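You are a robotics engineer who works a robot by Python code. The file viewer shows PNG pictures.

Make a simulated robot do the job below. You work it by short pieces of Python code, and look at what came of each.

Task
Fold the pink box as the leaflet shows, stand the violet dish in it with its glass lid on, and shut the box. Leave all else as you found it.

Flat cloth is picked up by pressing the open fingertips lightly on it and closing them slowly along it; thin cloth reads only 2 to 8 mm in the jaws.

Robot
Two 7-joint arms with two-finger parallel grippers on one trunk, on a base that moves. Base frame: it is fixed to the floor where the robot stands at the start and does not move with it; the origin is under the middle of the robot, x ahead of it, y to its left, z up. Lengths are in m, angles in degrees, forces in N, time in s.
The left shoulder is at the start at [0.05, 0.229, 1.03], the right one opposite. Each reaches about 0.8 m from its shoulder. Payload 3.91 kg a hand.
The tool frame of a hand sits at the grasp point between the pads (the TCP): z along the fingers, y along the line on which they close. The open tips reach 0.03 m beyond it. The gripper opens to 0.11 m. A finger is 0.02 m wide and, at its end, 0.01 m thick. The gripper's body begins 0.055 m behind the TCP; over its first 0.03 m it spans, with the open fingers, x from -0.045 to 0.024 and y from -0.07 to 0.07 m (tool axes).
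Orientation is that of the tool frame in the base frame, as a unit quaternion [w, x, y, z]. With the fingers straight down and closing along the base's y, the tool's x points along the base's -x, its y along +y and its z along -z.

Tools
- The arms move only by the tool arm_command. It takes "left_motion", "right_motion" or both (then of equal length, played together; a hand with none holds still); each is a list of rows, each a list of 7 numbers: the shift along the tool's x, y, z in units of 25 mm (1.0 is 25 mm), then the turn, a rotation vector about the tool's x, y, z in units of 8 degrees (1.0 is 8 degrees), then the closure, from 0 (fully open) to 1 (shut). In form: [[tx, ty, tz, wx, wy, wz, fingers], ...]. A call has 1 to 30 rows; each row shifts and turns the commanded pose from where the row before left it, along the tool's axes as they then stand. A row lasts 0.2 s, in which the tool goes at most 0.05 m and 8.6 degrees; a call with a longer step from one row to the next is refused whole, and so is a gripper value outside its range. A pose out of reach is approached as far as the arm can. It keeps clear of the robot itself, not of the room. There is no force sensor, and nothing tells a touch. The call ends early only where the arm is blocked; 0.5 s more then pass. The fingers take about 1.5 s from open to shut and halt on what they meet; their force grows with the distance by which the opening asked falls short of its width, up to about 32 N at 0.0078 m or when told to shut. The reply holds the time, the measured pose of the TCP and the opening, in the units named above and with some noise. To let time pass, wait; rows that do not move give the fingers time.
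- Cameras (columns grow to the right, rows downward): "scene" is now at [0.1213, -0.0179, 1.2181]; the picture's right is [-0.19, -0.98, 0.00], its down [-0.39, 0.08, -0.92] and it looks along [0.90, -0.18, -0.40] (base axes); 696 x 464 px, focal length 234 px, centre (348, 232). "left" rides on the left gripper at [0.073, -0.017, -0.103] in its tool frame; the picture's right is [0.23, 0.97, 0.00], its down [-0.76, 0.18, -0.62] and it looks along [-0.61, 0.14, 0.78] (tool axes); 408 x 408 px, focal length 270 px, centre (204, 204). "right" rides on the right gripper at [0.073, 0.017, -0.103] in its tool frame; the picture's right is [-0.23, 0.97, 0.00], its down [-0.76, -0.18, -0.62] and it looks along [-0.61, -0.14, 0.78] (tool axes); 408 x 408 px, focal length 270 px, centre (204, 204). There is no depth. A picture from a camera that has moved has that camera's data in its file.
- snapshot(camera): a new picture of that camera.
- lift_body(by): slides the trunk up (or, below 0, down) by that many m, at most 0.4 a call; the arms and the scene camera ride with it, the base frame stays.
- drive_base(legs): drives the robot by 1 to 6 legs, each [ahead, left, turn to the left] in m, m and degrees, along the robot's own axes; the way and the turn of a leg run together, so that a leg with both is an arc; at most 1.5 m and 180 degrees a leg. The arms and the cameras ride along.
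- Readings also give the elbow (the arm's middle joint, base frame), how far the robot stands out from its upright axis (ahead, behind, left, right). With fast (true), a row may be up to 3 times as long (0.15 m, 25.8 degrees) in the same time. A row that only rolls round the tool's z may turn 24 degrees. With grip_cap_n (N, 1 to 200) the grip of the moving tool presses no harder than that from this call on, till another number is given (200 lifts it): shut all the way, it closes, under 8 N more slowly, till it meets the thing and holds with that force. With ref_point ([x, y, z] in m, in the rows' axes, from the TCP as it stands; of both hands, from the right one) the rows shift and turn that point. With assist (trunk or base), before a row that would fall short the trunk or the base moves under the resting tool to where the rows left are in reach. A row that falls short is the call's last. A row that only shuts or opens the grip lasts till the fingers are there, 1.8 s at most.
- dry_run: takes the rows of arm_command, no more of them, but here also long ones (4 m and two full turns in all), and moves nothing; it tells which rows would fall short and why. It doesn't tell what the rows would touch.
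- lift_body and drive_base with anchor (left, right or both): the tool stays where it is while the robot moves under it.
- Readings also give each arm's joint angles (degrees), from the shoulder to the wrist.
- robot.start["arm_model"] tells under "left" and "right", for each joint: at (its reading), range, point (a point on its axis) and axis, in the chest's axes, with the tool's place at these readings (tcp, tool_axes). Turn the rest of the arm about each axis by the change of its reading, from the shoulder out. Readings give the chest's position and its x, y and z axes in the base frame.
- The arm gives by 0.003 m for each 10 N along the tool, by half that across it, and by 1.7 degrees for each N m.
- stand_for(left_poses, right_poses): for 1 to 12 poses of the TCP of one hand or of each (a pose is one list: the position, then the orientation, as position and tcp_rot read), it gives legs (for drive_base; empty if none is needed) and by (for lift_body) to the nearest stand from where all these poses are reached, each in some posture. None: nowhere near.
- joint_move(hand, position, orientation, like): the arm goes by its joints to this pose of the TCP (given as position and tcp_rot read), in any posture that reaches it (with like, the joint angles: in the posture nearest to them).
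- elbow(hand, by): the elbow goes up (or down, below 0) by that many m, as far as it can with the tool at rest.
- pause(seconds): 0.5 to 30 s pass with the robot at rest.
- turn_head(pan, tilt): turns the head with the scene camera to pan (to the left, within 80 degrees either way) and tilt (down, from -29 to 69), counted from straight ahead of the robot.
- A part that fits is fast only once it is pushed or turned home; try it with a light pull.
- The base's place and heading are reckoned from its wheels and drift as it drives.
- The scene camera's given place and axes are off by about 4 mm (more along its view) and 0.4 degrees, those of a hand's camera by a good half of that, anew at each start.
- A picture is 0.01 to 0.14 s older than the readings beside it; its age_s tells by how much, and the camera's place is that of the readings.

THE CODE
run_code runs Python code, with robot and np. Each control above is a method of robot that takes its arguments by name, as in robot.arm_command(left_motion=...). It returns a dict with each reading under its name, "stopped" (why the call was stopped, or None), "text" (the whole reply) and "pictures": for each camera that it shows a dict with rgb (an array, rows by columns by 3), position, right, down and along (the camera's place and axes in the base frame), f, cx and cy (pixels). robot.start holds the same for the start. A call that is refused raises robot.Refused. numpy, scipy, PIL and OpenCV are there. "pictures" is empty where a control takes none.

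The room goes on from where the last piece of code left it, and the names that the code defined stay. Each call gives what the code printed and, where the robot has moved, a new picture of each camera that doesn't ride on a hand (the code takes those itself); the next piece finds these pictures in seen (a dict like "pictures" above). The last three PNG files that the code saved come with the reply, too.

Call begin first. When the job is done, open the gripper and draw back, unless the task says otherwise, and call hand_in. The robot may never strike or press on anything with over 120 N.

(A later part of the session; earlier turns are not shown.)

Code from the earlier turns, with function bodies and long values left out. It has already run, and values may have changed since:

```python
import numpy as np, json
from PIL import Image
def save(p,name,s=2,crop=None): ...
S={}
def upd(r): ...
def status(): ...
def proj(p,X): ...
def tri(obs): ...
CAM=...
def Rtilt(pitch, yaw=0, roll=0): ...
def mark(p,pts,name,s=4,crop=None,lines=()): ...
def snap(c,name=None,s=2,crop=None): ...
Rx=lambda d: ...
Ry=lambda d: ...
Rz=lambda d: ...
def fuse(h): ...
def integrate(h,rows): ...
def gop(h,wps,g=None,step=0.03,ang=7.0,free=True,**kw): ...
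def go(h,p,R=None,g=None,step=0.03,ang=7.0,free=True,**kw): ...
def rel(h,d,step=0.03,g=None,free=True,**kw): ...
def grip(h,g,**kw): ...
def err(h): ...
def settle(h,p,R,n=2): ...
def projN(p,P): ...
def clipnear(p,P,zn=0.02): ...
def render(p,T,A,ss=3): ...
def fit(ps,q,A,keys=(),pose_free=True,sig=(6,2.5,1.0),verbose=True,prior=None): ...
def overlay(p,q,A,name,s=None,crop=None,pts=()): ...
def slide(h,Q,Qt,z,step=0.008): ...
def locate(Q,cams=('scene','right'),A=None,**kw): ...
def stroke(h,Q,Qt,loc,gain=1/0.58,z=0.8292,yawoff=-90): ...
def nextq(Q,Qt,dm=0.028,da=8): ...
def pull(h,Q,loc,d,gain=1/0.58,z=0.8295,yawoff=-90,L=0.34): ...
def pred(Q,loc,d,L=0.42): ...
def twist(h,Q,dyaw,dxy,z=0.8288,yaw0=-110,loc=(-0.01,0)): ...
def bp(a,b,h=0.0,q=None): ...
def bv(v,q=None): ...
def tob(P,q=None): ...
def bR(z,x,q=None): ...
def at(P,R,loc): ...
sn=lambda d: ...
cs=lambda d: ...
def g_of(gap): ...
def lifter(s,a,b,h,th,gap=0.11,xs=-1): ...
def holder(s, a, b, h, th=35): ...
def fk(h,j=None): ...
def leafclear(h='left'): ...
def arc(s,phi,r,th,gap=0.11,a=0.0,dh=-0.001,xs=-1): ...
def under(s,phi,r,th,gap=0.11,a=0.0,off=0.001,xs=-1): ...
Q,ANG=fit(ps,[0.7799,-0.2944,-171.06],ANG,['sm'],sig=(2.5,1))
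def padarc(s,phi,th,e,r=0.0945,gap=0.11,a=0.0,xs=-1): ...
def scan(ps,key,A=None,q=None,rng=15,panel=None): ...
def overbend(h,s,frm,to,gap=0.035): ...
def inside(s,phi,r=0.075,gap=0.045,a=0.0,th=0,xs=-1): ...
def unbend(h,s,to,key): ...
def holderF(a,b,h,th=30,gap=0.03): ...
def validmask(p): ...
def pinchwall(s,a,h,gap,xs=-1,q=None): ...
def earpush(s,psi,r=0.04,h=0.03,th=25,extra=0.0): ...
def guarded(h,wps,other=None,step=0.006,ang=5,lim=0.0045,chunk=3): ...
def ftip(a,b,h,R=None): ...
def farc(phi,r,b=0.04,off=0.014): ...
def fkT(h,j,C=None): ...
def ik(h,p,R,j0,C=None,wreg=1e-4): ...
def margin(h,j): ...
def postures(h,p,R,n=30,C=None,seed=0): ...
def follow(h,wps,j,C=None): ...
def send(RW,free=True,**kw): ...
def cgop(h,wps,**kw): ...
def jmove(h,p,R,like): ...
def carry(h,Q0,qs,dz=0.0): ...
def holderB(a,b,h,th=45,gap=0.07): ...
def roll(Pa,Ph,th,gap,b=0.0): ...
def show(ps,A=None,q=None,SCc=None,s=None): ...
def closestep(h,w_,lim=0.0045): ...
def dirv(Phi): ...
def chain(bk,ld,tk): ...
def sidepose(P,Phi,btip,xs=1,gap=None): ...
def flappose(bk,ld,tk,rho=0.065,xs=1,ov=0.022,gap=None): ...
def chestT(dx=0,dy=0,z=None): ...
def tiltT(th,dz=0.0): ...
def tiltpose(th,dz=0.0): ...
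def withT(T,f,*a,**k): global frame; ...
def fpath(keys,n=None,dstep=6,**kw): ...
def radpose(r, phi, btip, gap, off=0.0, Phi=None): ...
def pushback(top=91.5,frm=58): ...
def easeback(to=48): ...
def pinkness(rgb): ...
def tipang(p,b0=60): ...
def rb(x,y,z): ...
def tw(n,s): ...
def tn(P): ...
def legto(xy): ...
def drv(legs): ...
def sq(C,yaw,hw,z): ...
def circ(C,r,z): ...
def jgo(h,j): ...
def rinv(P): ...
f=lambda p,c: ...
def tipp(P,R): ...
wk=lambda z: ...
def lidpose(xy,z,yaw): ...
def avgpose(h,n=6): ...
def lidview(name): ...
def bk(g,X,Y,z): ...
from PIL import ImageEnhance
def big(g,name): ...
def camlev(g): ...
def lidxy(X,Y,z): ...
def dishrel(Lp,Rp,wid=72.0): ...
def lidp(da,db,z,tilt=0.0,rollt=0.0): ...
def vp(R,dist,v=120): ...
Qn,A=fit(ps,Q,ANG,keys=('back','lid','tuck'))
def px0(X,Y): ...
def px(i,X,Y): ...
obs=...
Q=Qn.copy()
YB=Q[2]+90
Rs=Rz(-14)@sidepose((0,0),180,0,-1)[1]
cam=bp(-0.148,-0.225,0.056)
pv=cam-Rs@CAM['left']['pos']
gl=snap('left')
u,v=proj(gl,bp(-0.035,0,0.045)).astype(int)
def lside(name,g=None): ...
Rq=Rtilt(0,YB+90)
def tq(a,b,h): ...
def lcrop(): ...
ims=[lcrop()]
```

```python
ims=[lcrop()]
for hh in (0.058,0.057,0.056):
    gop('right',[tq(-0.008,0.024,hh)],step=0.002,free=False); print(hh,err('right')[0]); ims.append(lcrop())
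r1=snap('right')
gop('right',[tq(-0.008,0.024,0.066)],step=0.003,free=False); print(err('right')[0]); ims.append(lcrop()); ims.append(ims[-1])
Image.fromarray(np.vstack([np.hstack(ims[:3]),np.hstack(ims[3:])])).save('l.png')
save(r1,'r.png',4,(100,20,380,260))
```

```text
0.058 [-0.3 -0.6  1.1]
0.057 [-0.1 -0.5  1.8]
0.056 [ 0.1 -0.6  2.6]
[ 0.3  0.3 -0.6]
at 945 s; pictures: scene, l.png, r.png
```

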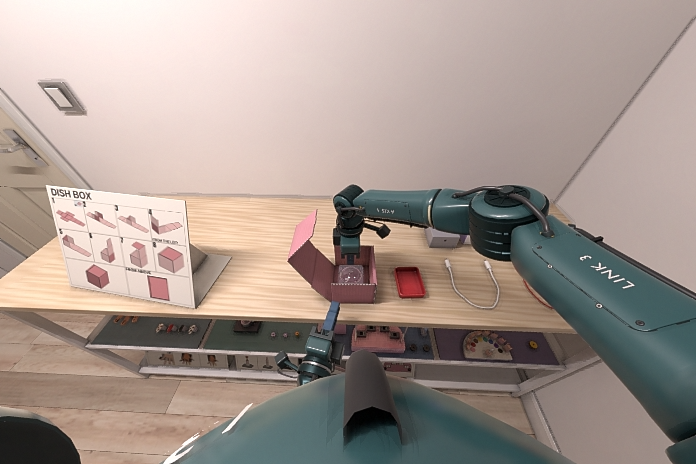

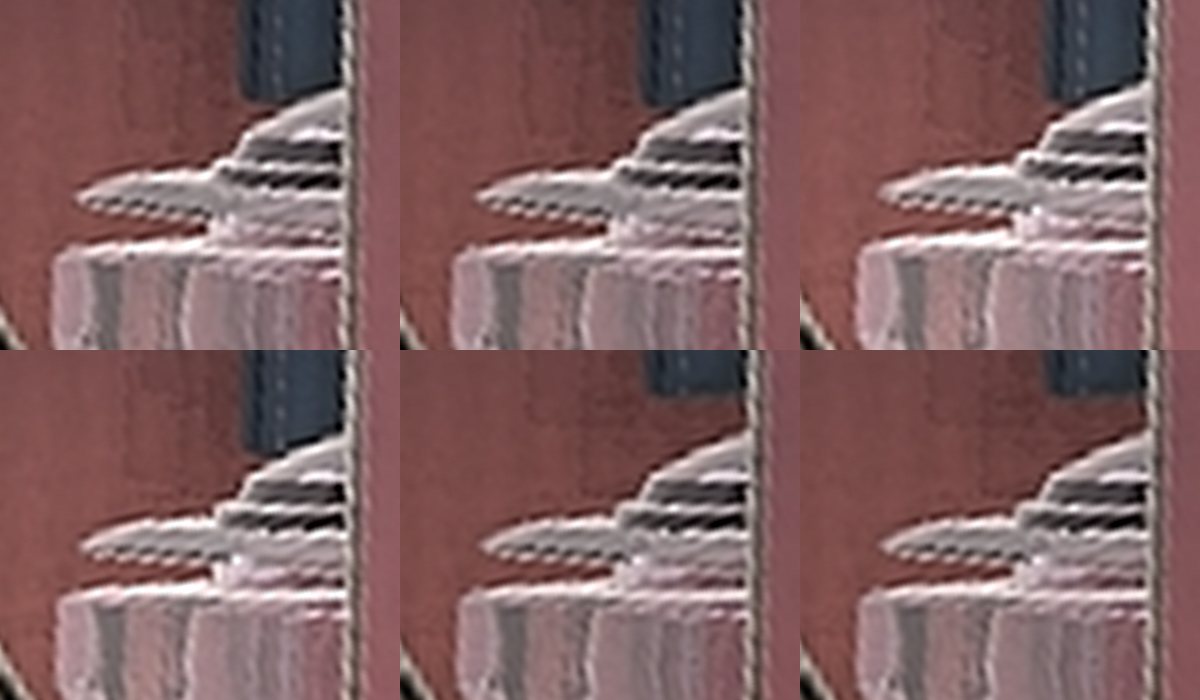

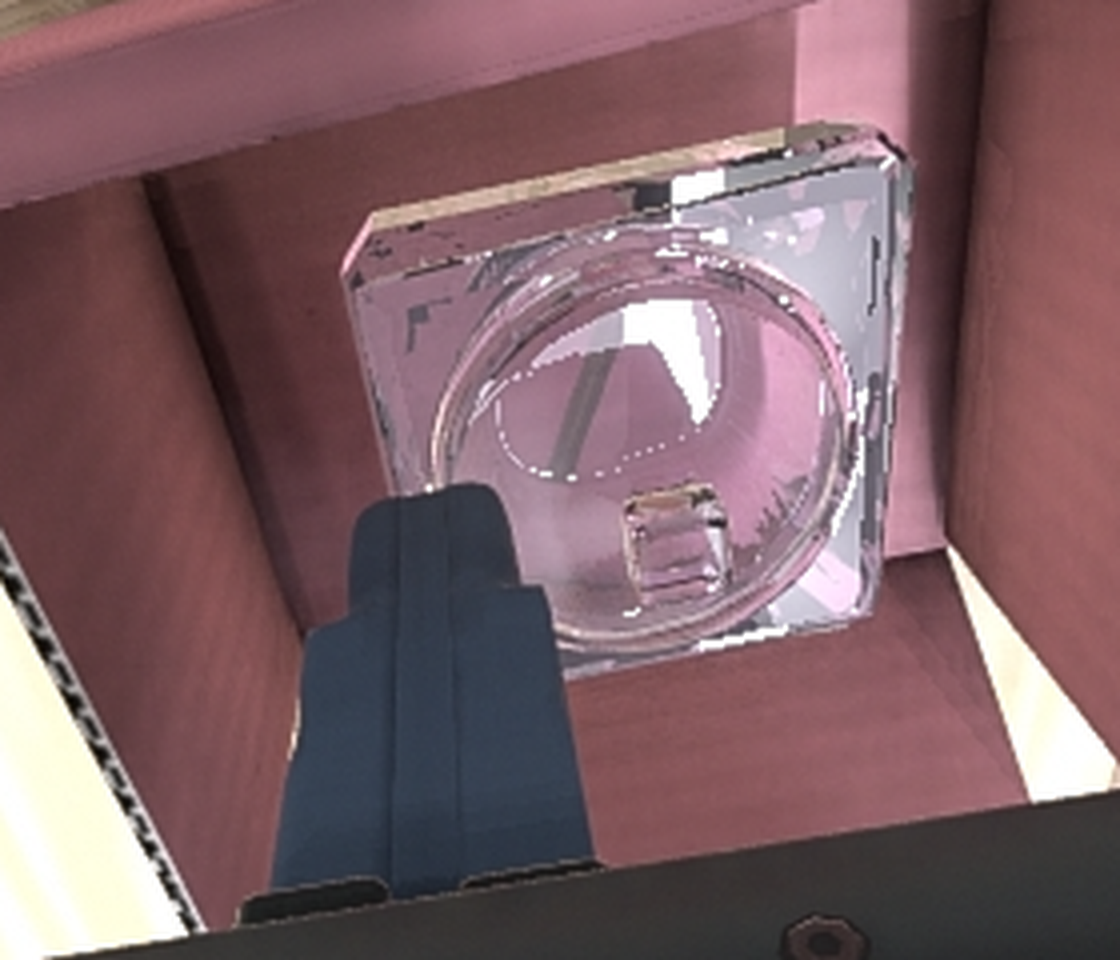

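```python
gop('right',[tq(-0.008,0.021,0.066)],step=0.003)
ims=[]
for hh in (0.059,0.056,0.0545,0.053,0.0515):
    gop('right',[tq(-0.008,0.021,hh)],step=0.002,free=False); e=err('right')[0]; print(hh,e); ims.append(lcrop())
    if e[2]>6.5: break
r1=snap('right')
gop('right',[tq(-0.008,0.021,0.066)],step=0.003,free=False); print(err('right')[0]); ims.append(lcrop())
while len(ims)<6: ims.append(ims[-1])
Image.fromarray(np.vstack([np.hstack(ims[:3]),np.hstack(ims[3:])])).save('l.png')
save(r1,'r.png',4,(100,20,380,260))
```

```text
0.059 [ 0.4 -1.   0.3]
0.056 [ 0.6 -1.2  3.1]
0.0545 [ 0.4 -0.8  4.4]
0.053 [ 0.5 -0.8  5.8]
0.0515 [-0.1  0.2  7.3]
[-0.7 -0.1 -0. ]
at 949 s; pictures: scene, l.png, r.png
```

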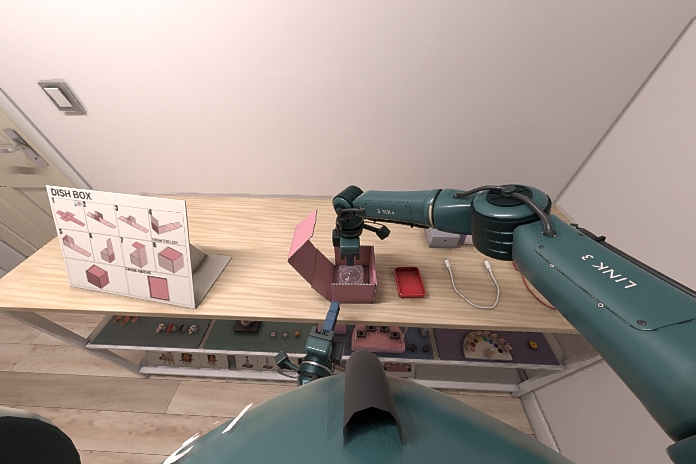

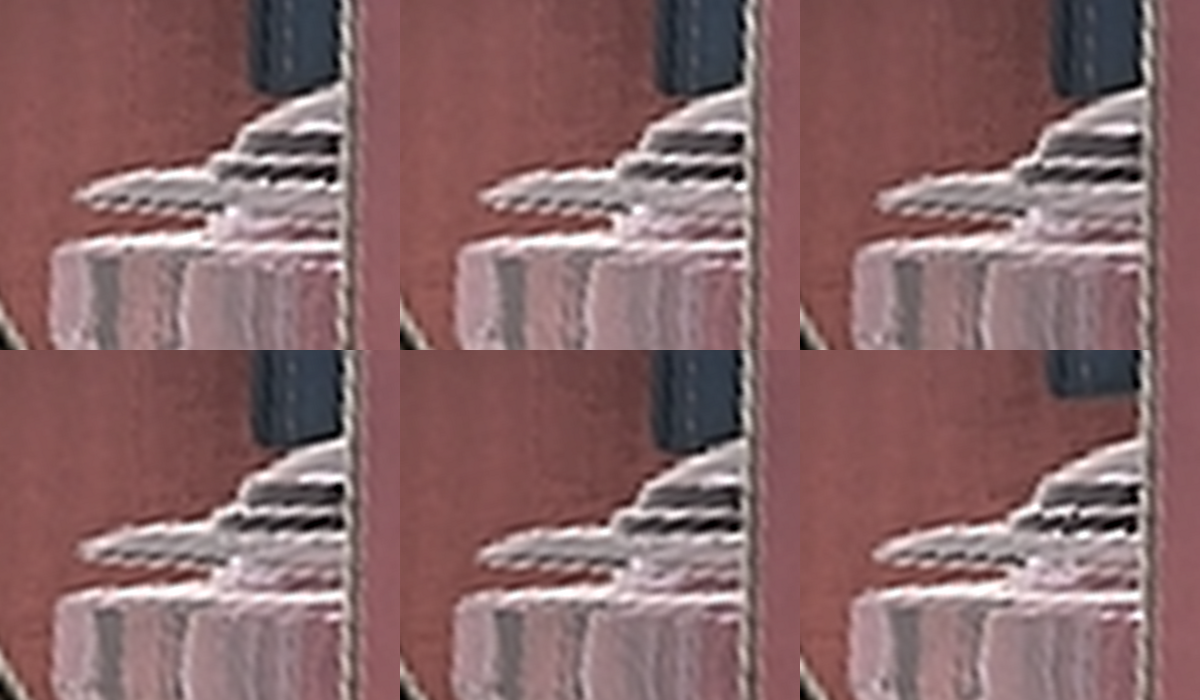

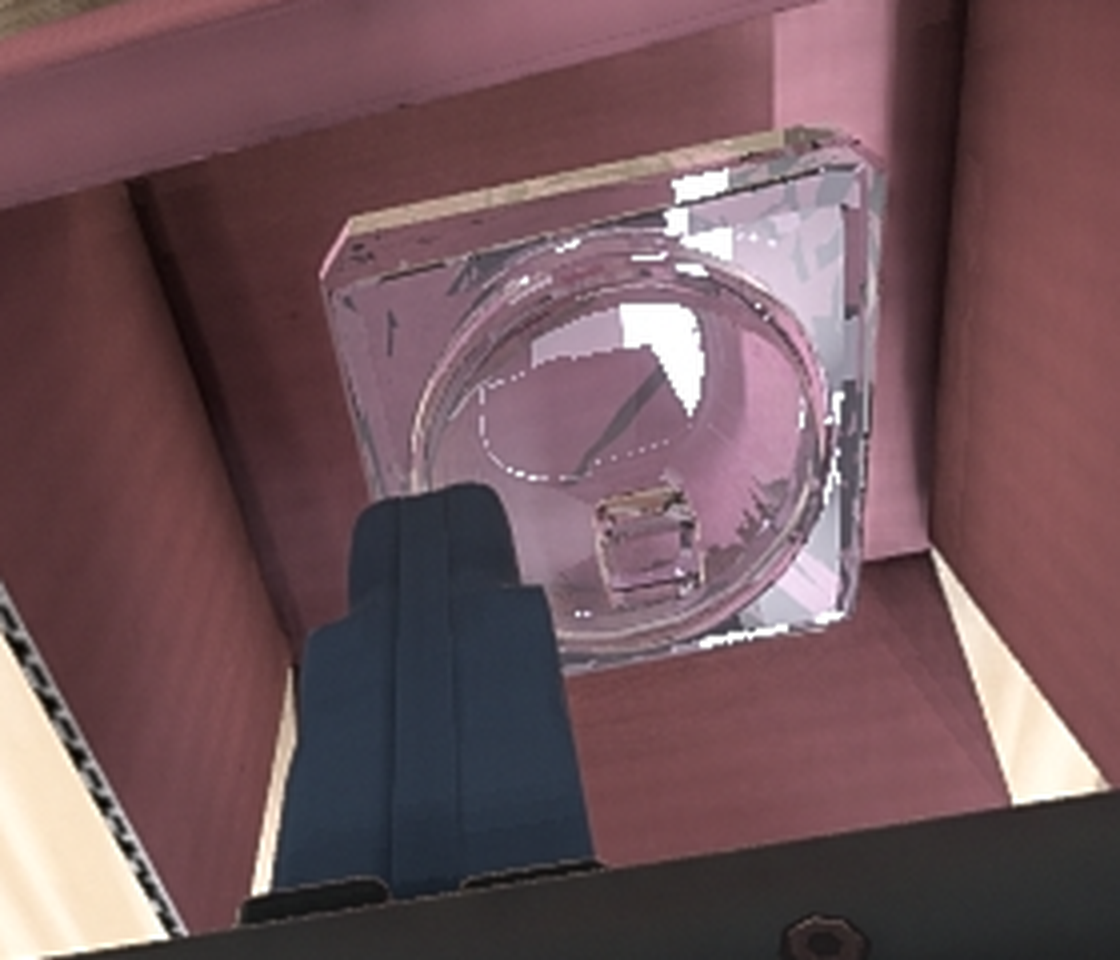

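```python
gop('right',[tq(-0.008,0.021,0.10)],step=0.01)
Rs=Rz(-28)@sidepose((0,0),180,0,-1)[1]
cam=bp(-0.178,-0.195,0.052); pv=cam-Rs@CAM['left']['pos']; print(tob(pv),tob(pv+0.03*Rs[:,2]))
cgop('left',[(pv,Rs)],step=0.02)
gl=snap('left'); 
def lside(name,g=None,tg=(-0.04,-0.02,0.045),hw=45):
    g=g or snap('left'); u,v=proj(g,bp(*tg)).astype(int)
    up=proj(g,bp(*tg)+[0,0,0.01])-proj(g,bp(*tg)); ang=np.degrees(np.arctan2(up[1],up[0]))+90
    im=Image.fromarray(g['rgb']).crop((u-hw,v-hw,u+hw,v+hw)).resize((1000,1000),Image.LANCZOS).rotate(ang,Image.BICUBIC); im=ImageEnhance.Contrast(im).enhance(1.4)
    if name: im.save(name)
    return im
lside('l.png',gl); save(gl,'l2.png',2)
```

```text
[-0.0652 -0.1383  0.069 ] [-0.0511 -0.1118  0.069 ]
at 952 s; pictures: scene, l.png, l2.png
```

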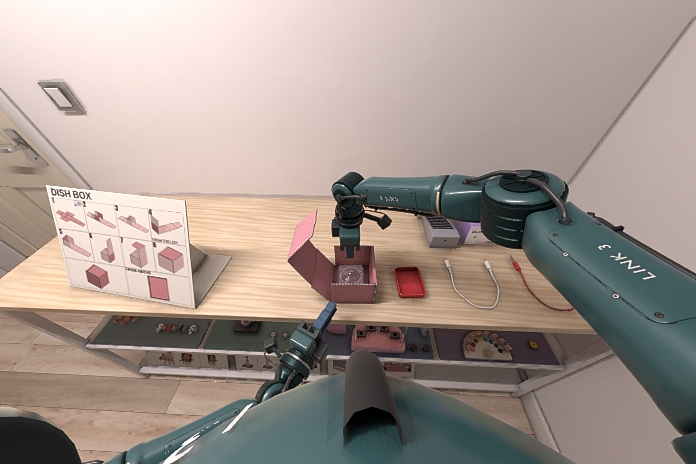

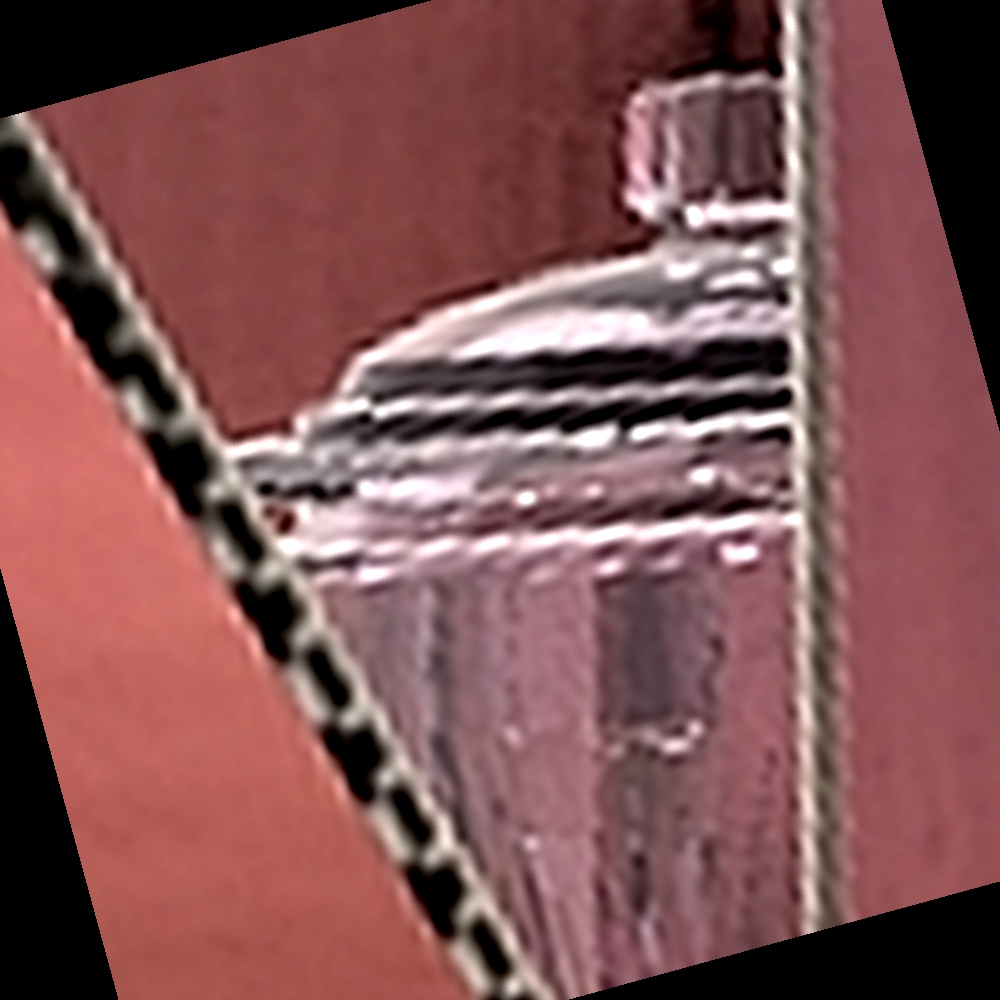

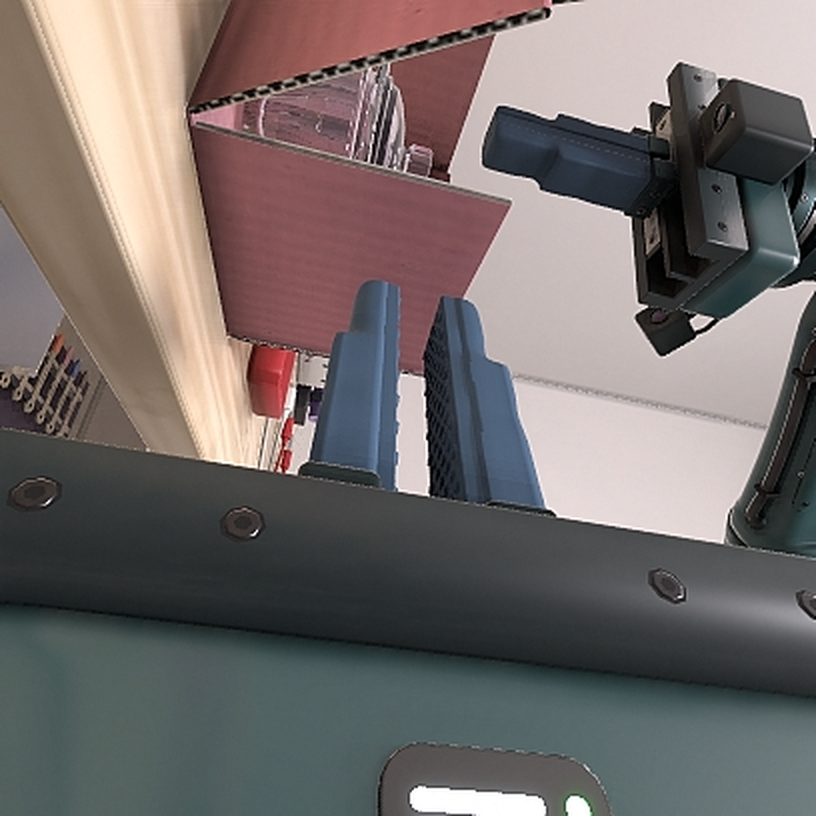

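```python
grip('right',g_of(0.03))
cgop('right',[tq(-0.008,-0.0065,0.10),tq(-0.008,-0.0065,0.082)],step=0.008)
k1=snap('right'); k2=snap('left')
KC=bp(-0.008,-0.0065)[:2]
L=sq(KC,Q[2],0.0057,0.802+0.073)+sq(bp(-0.008,-0.005)[:2],Q[2],0.0366,0.802+0.0425)
mark(k1,[],'r.png',5,(90,30,320,230),L)
u,v=proj(k2,bp(-0.008,-0.0065,0.073)).astype(int)
mark(k2,[],'l.png',10,(u-45,v-45,u+45,v+45),L); print(err('right'))
```

```text
(array([ 1.1, -1.1,  0.7]), array([0.3, 0.1, 0.1]))
at 954 s; pictures: scene, r.png, l.png
```

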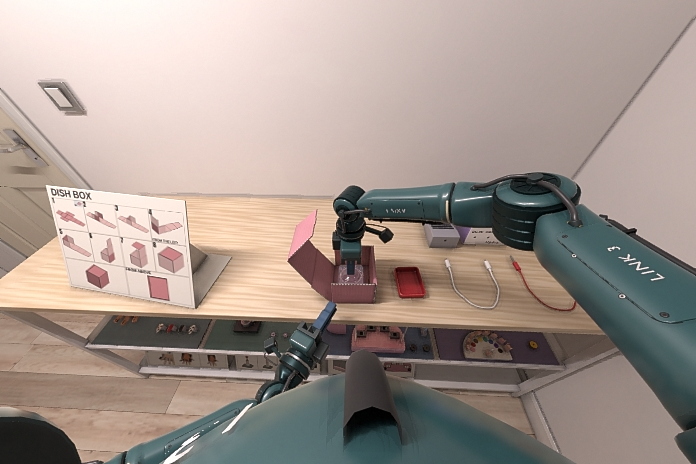

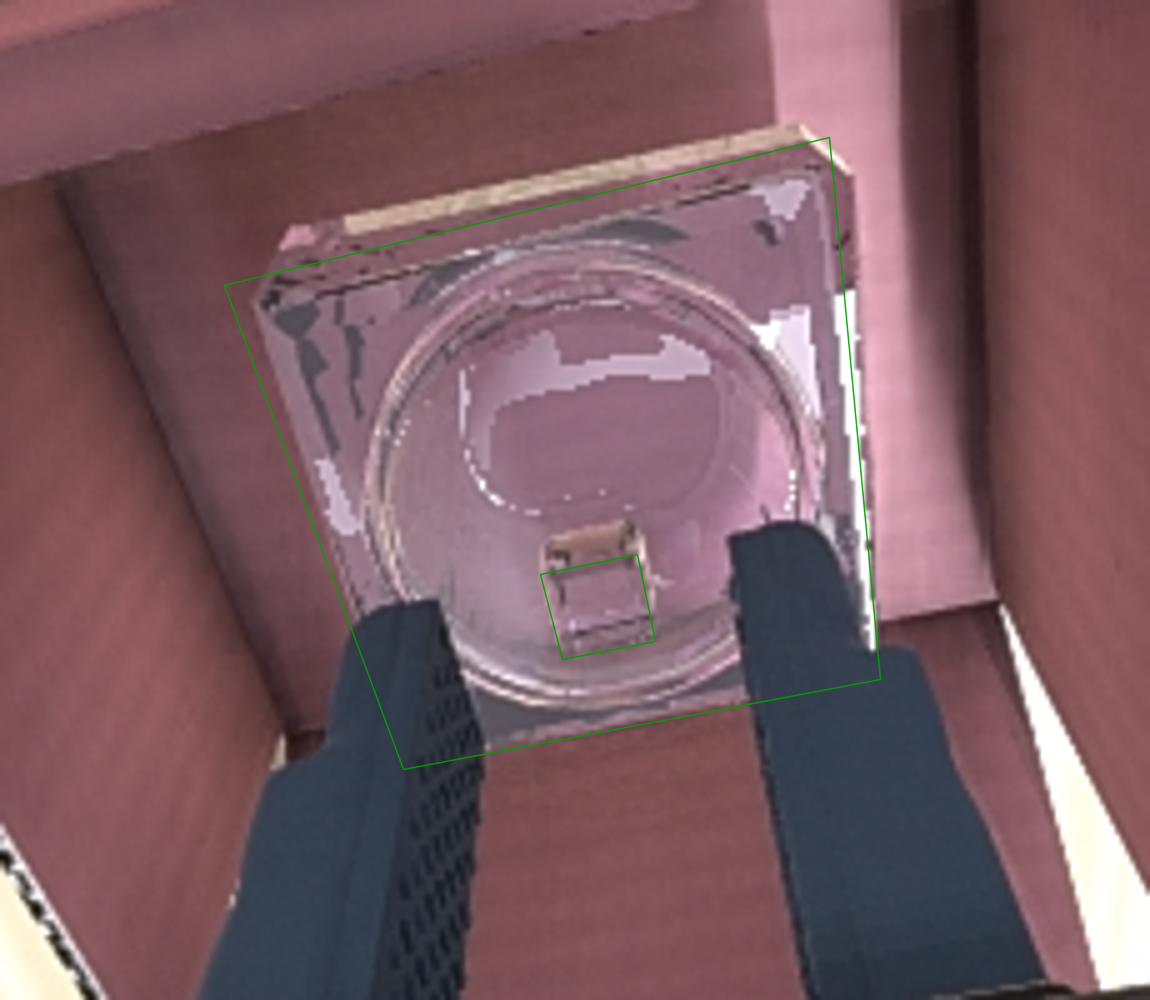

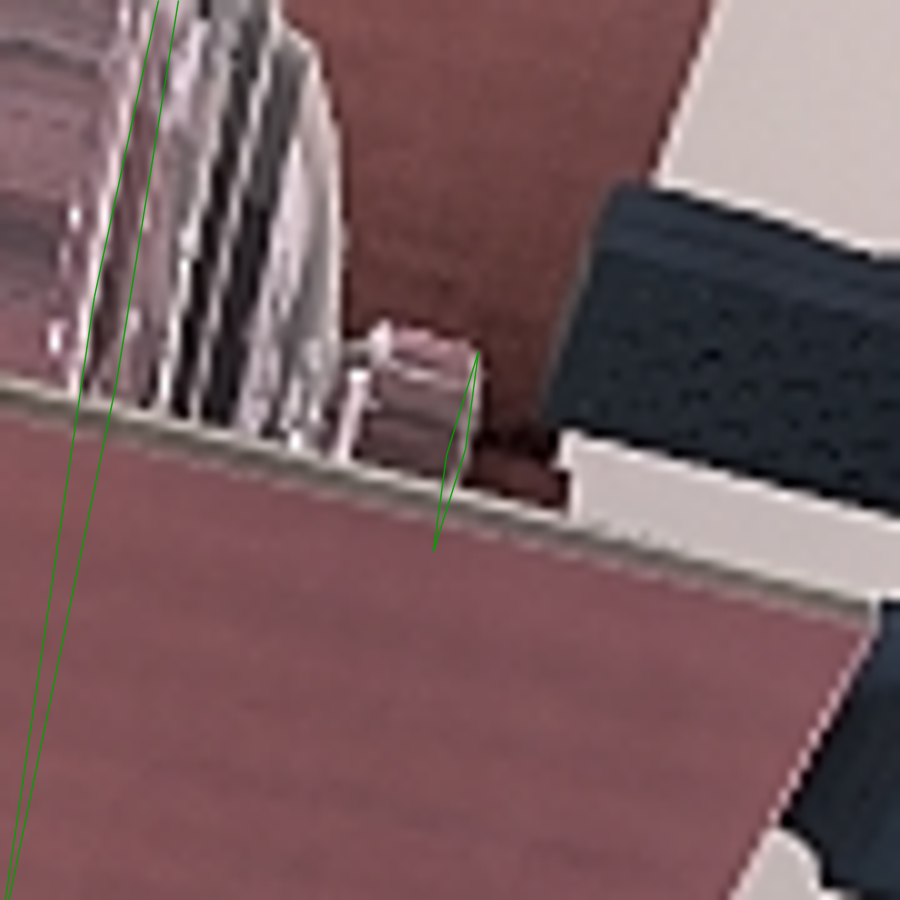

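```python
def kp(a,b,h,tilt=0.0,yaw=0.0):
    # (a,b,h): centre of plug bottom; tips 23 mm above it. tilt>0: near side lower
    Rb=Rz(YB+yaw)@Ry(-tilt); R=Rb@Rz(-YB)@Rq
    return (bp(a,b,h)+Rb@np.array([0,0,0.0235+0.03]),R)
H0=0.0415; KB=-0.0058
gop('right',[kp(-0.008,KB,H0+0.008,2.5),kp(-0.008,KB,H0,2.5)],step=0.004); print(err('right'))
i0=lside(None)
grip('right',g_of(0.018),grip_cap_n=14); grip('right',1.0,grip_cap_n=14); print(S['right_finger_gap'],err('right'))
i1=lside(None)
gop('right',[kp(-0.008,KB-0.0003,H0+0.002,0)],step=0.001,ang=0.7,free=False); print(err('right'))
i2=lside(None); k3=snap('right')
Image.fromarray(np.hstack([np.array(i.crop((150,50,850,750)).resize((560,560))) for i in (i0,i1,i2)])).save('l.png')
save(k3,'r.png',5,(90,30,320,230))
```

```text
(array([-0.5,  0.1, -0.7]), array([-0.1,  0.2,  0. ]))
0.0114 (array([-0.8,  0.6,  0.3]), array([0.1, 0.2, 0. ]))
(array([-0.5,  0.2,  0.5]), array([ 0.3, -0.3, -0. ]))
at 958 s; pictures: scene, l.png, r.png
```

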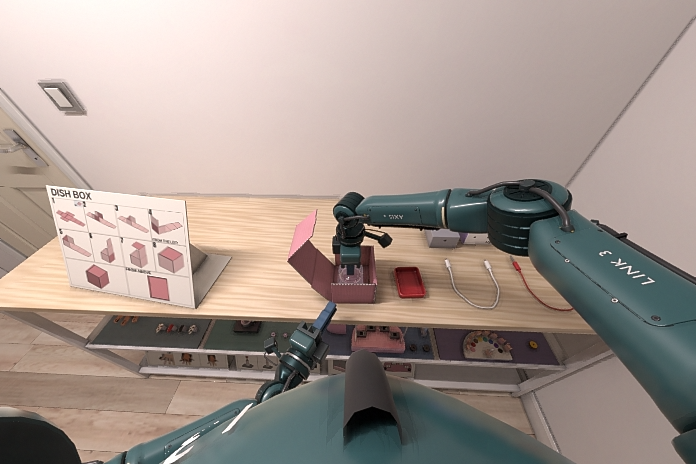

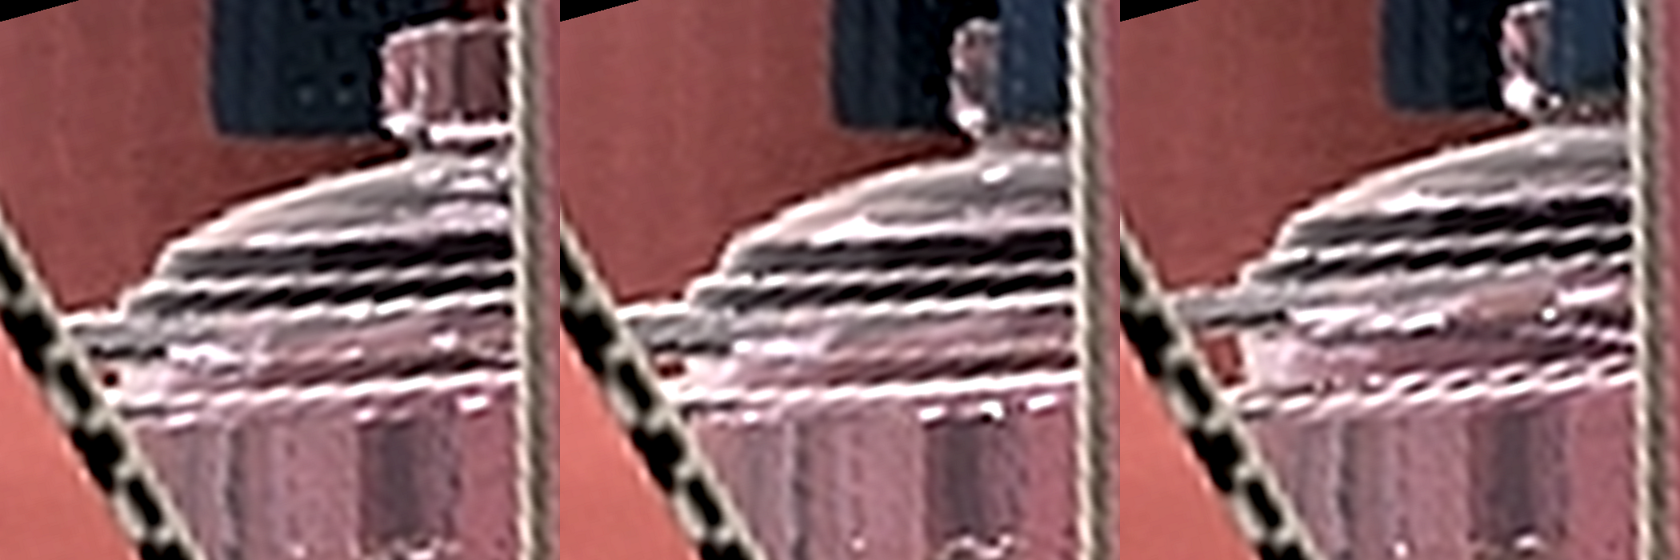

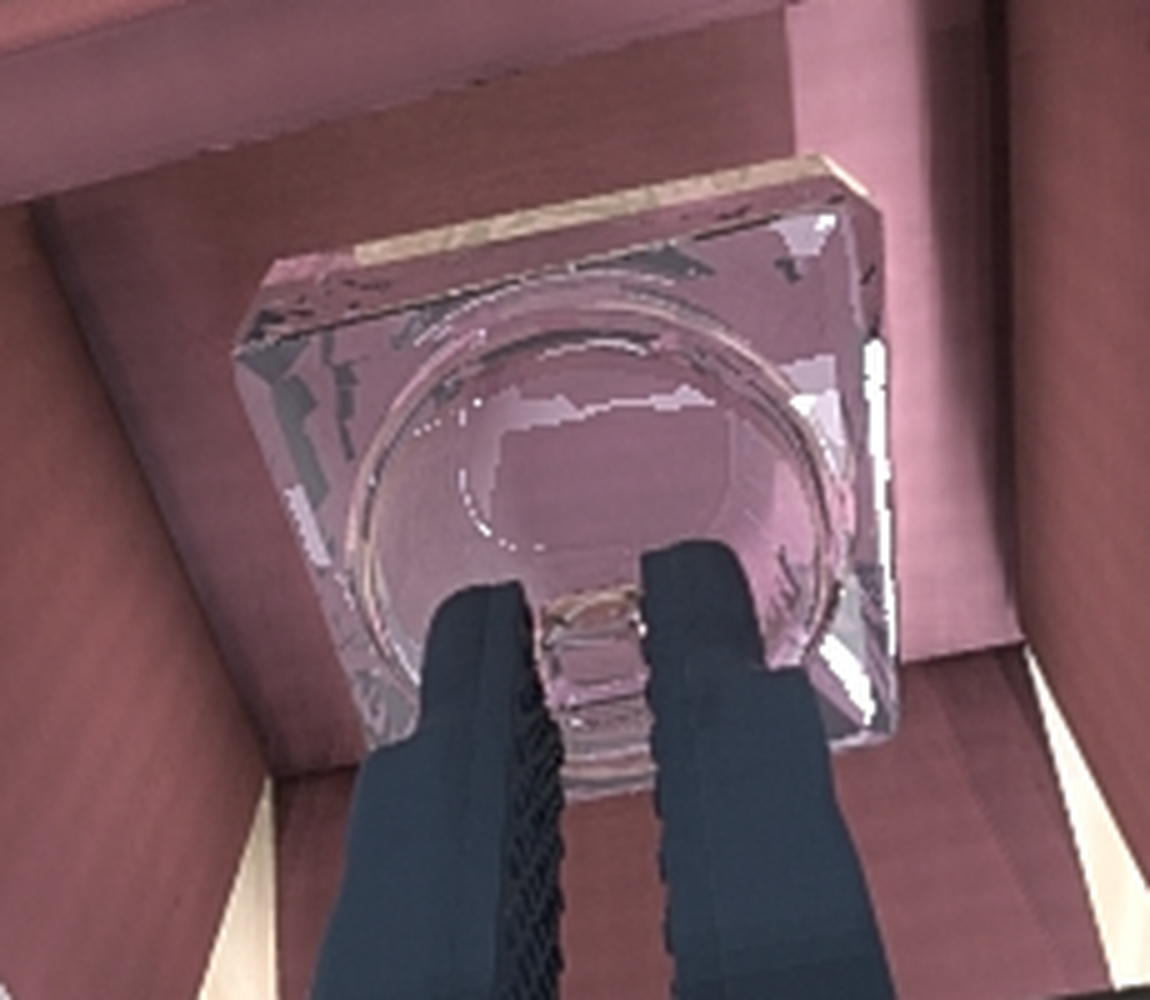

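```python
ims=[]
for dz in (0.0005,-0.001,-0.0025,-0.004):
    gop('right',[kp(-0.008,KB-0.0005,H0+dz,0)],step=0.001,free=False); e=err('right')[0]; print(dz,e); ims.append(lside(None))
    if e[2]>2.5: break
k4=snap('right')
gop('right',[kp(-0.008,KB-0.0005,H0+dz+max(0,e[2]/1000-0.0005),0)],step=0.001,free=False)
grip('right',g_of(0.022)); upd(robot.pause(seconds=0.6)); ims.append(lside(None)); print(err('right'))
k5=snap('right')
while len(ims)<6: ims.append(ims[-1])
ar=[np.array(i.crop((150,50,850,750)).resize((480,480))) for i in ims]
Image.fromarray(np.vstack([np.hstack(ar[:3]),np.hstack(ar[3:])])).save('l.png')
save(k5,'r.png',5,(90,30,320,230))
```

```text
0.0005 [-0.6  1.4  0.8]
-0.001 [-0.5  1.5  2.2]
-0.0025 [-0.2  1.8  3.5]
(array([-0.3,  0.1,  1.2]), array([ 0.1,  0.2, -0. ]))
at 962 s; pictures: scene, l.png, r.png
```

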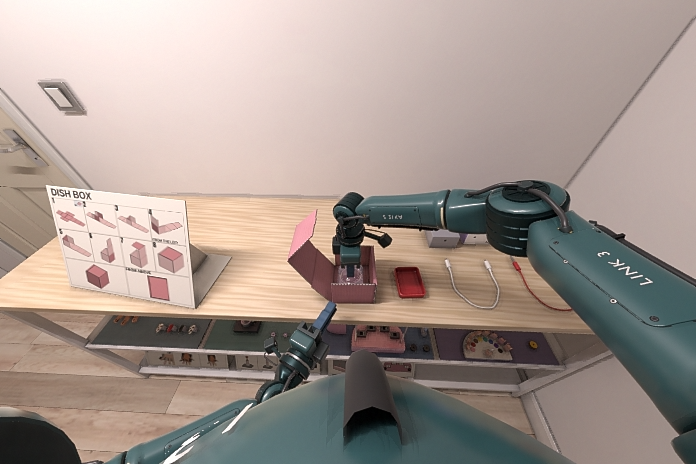

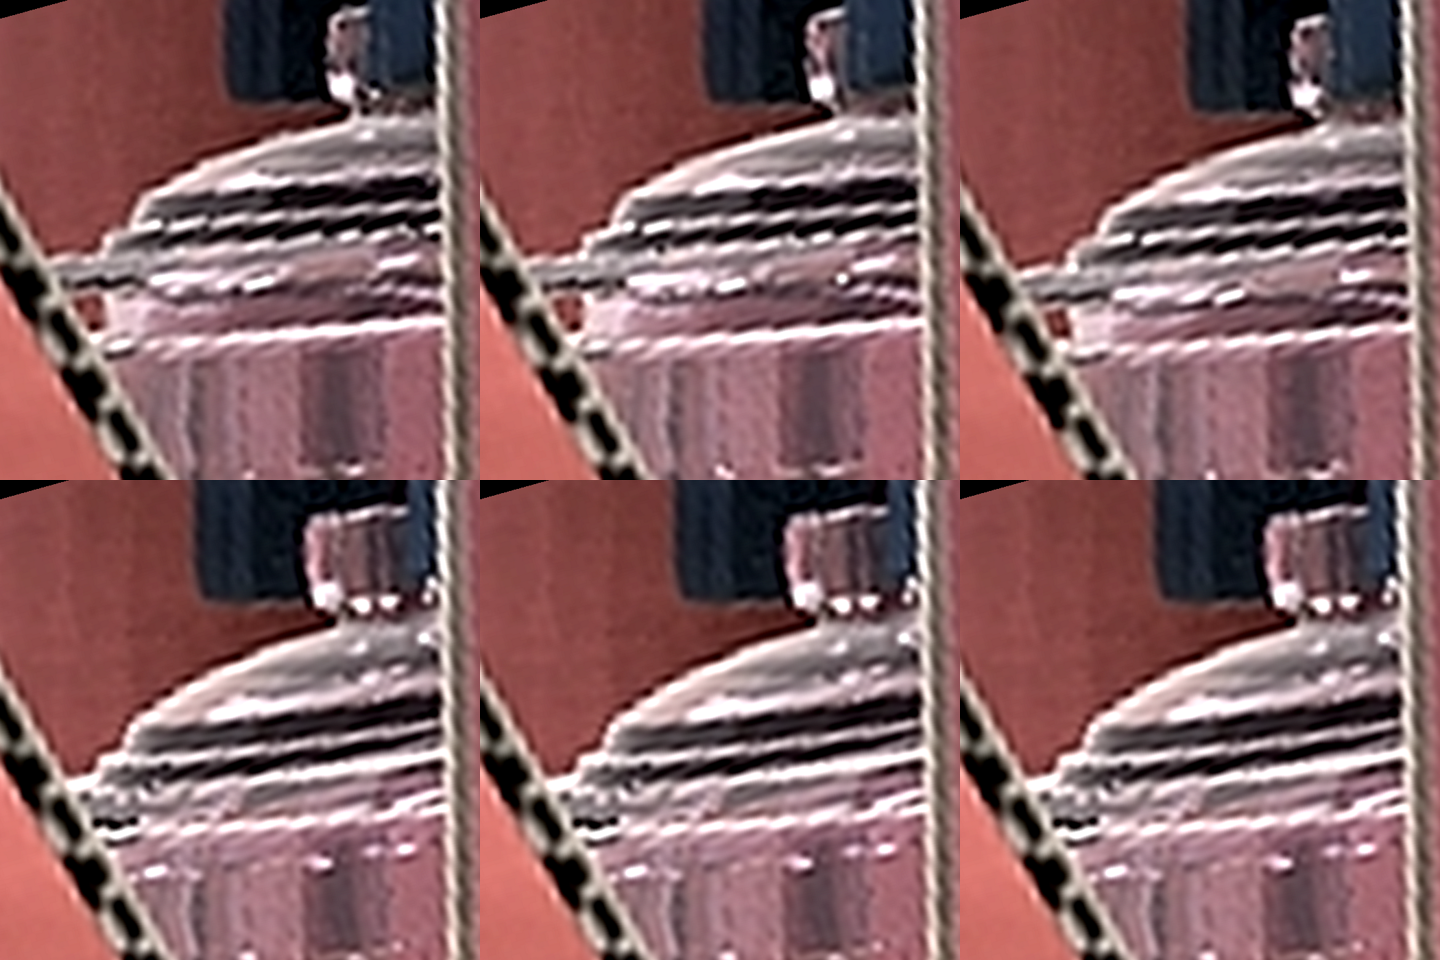

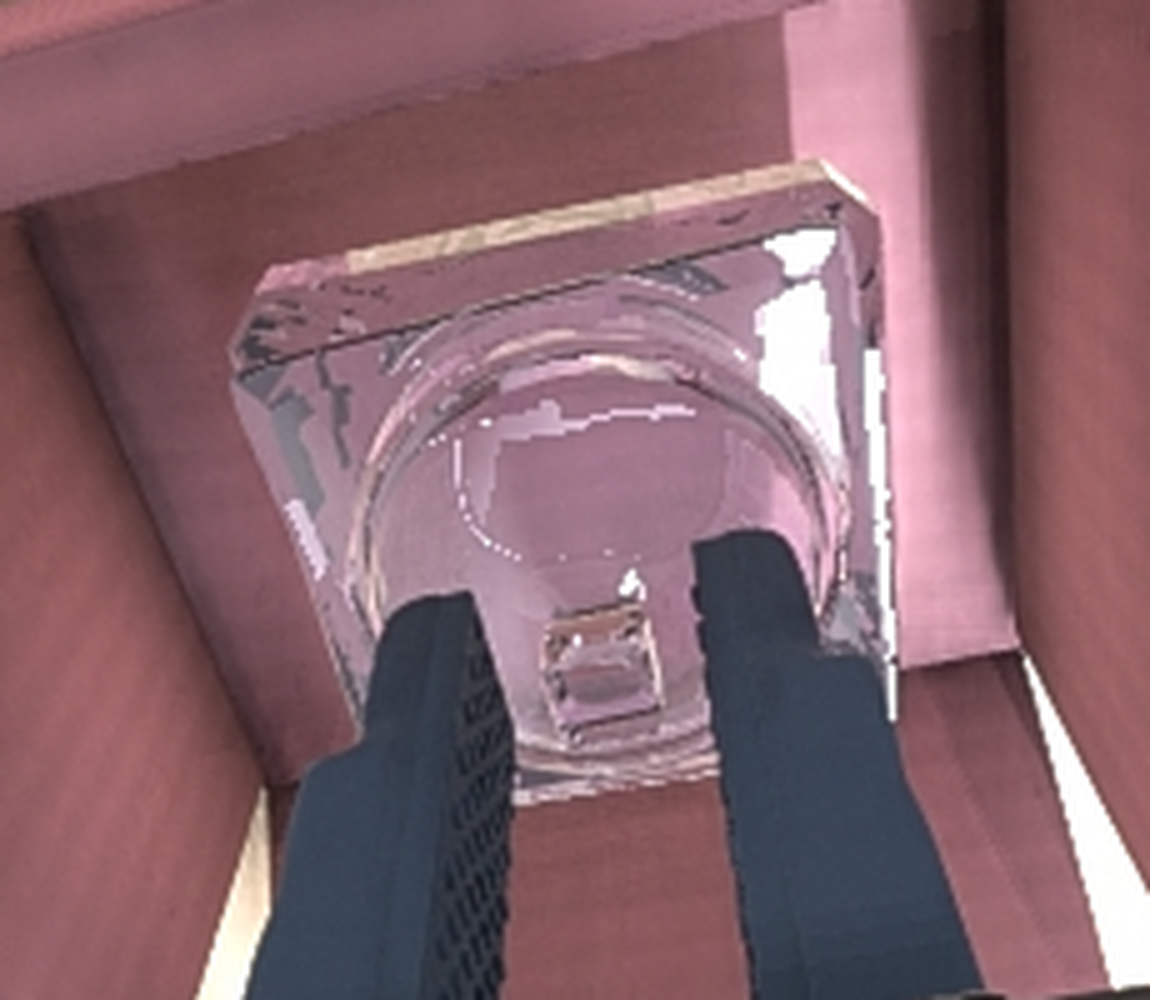

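```python
def kp(a,b,h,tb=0.0,ta=0.0,yaw=0.0):
    # tb>0: near side lower; ta>0: back (-a) side lower
    Rb=Rz(YB+yaw)@Ry(-tb)@Rx(-ta); R=Rb@Rz(-YB)@Rq
    return (bp(a,b,h)+Rb@np.array([0,0,0.0235+0.03]),R)
print(tob(kp(0,0,0,0,5)[0]))
def sheet6(ims,name='l.png'):
    ims=list(ims)
    while len(ims)%3: ims.append(ims[-1])
    ar=[np.array(i.crop((150,50,850,750)).resize((480,480))) for i in ims]
    Image.fromarray(np.vstack([np.hstack(ar[i:i+3]) for i in range(0,len(ar),3)])).save(name)
KB=-0.0066
gop('right',[kp(-0.008,KB,H0-0.0013,0,5)],step=0.002,ang=2); print(err('right'))
grip('right',g_of(0.016),grip_cap_n=14); grip('right',1.0,grip_cap_n=14); print(S['right_finger_gap'],err('right'))
ims=[lside(None)]; k6=snap('right')
gop('right',[kp(-0.0087,KB,H0-0.0003,0,2.5)],step=0.001,ang=0.7,free=False); print(err('right')); ims.append(lside(None))
gop('right',[kp(-0.0087,KB,H0-0.0003,0,0)],step=0.001,ang=0.7,free=False); print(err('right')); ims.append(lside(None))
k7=snap('right')
sheet6(ims); save(k6,'r.png',5,(90,30,320,230)); save(k7,'r2.png',5,(90,30,320,230))
```

```text
[-0.0047 -0.      0.0533]
(array([-0. , -0.3,  0.4]), array([0.1, 0.1, 0. ]))
0.0115 (array([ 0.2, -0.4,  0.4]), array([0.1, 0.1, 0. ]))
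(array([-0.6, -0.2, -0.1]), array([-0.1,  0.2,  0. ]))
(array([-1.1, -0.2, -1.1]), array([ 0.2, -0.1,  0.1]))
at 967 s; pictures: scene, l.png, r.png, r2.png
```

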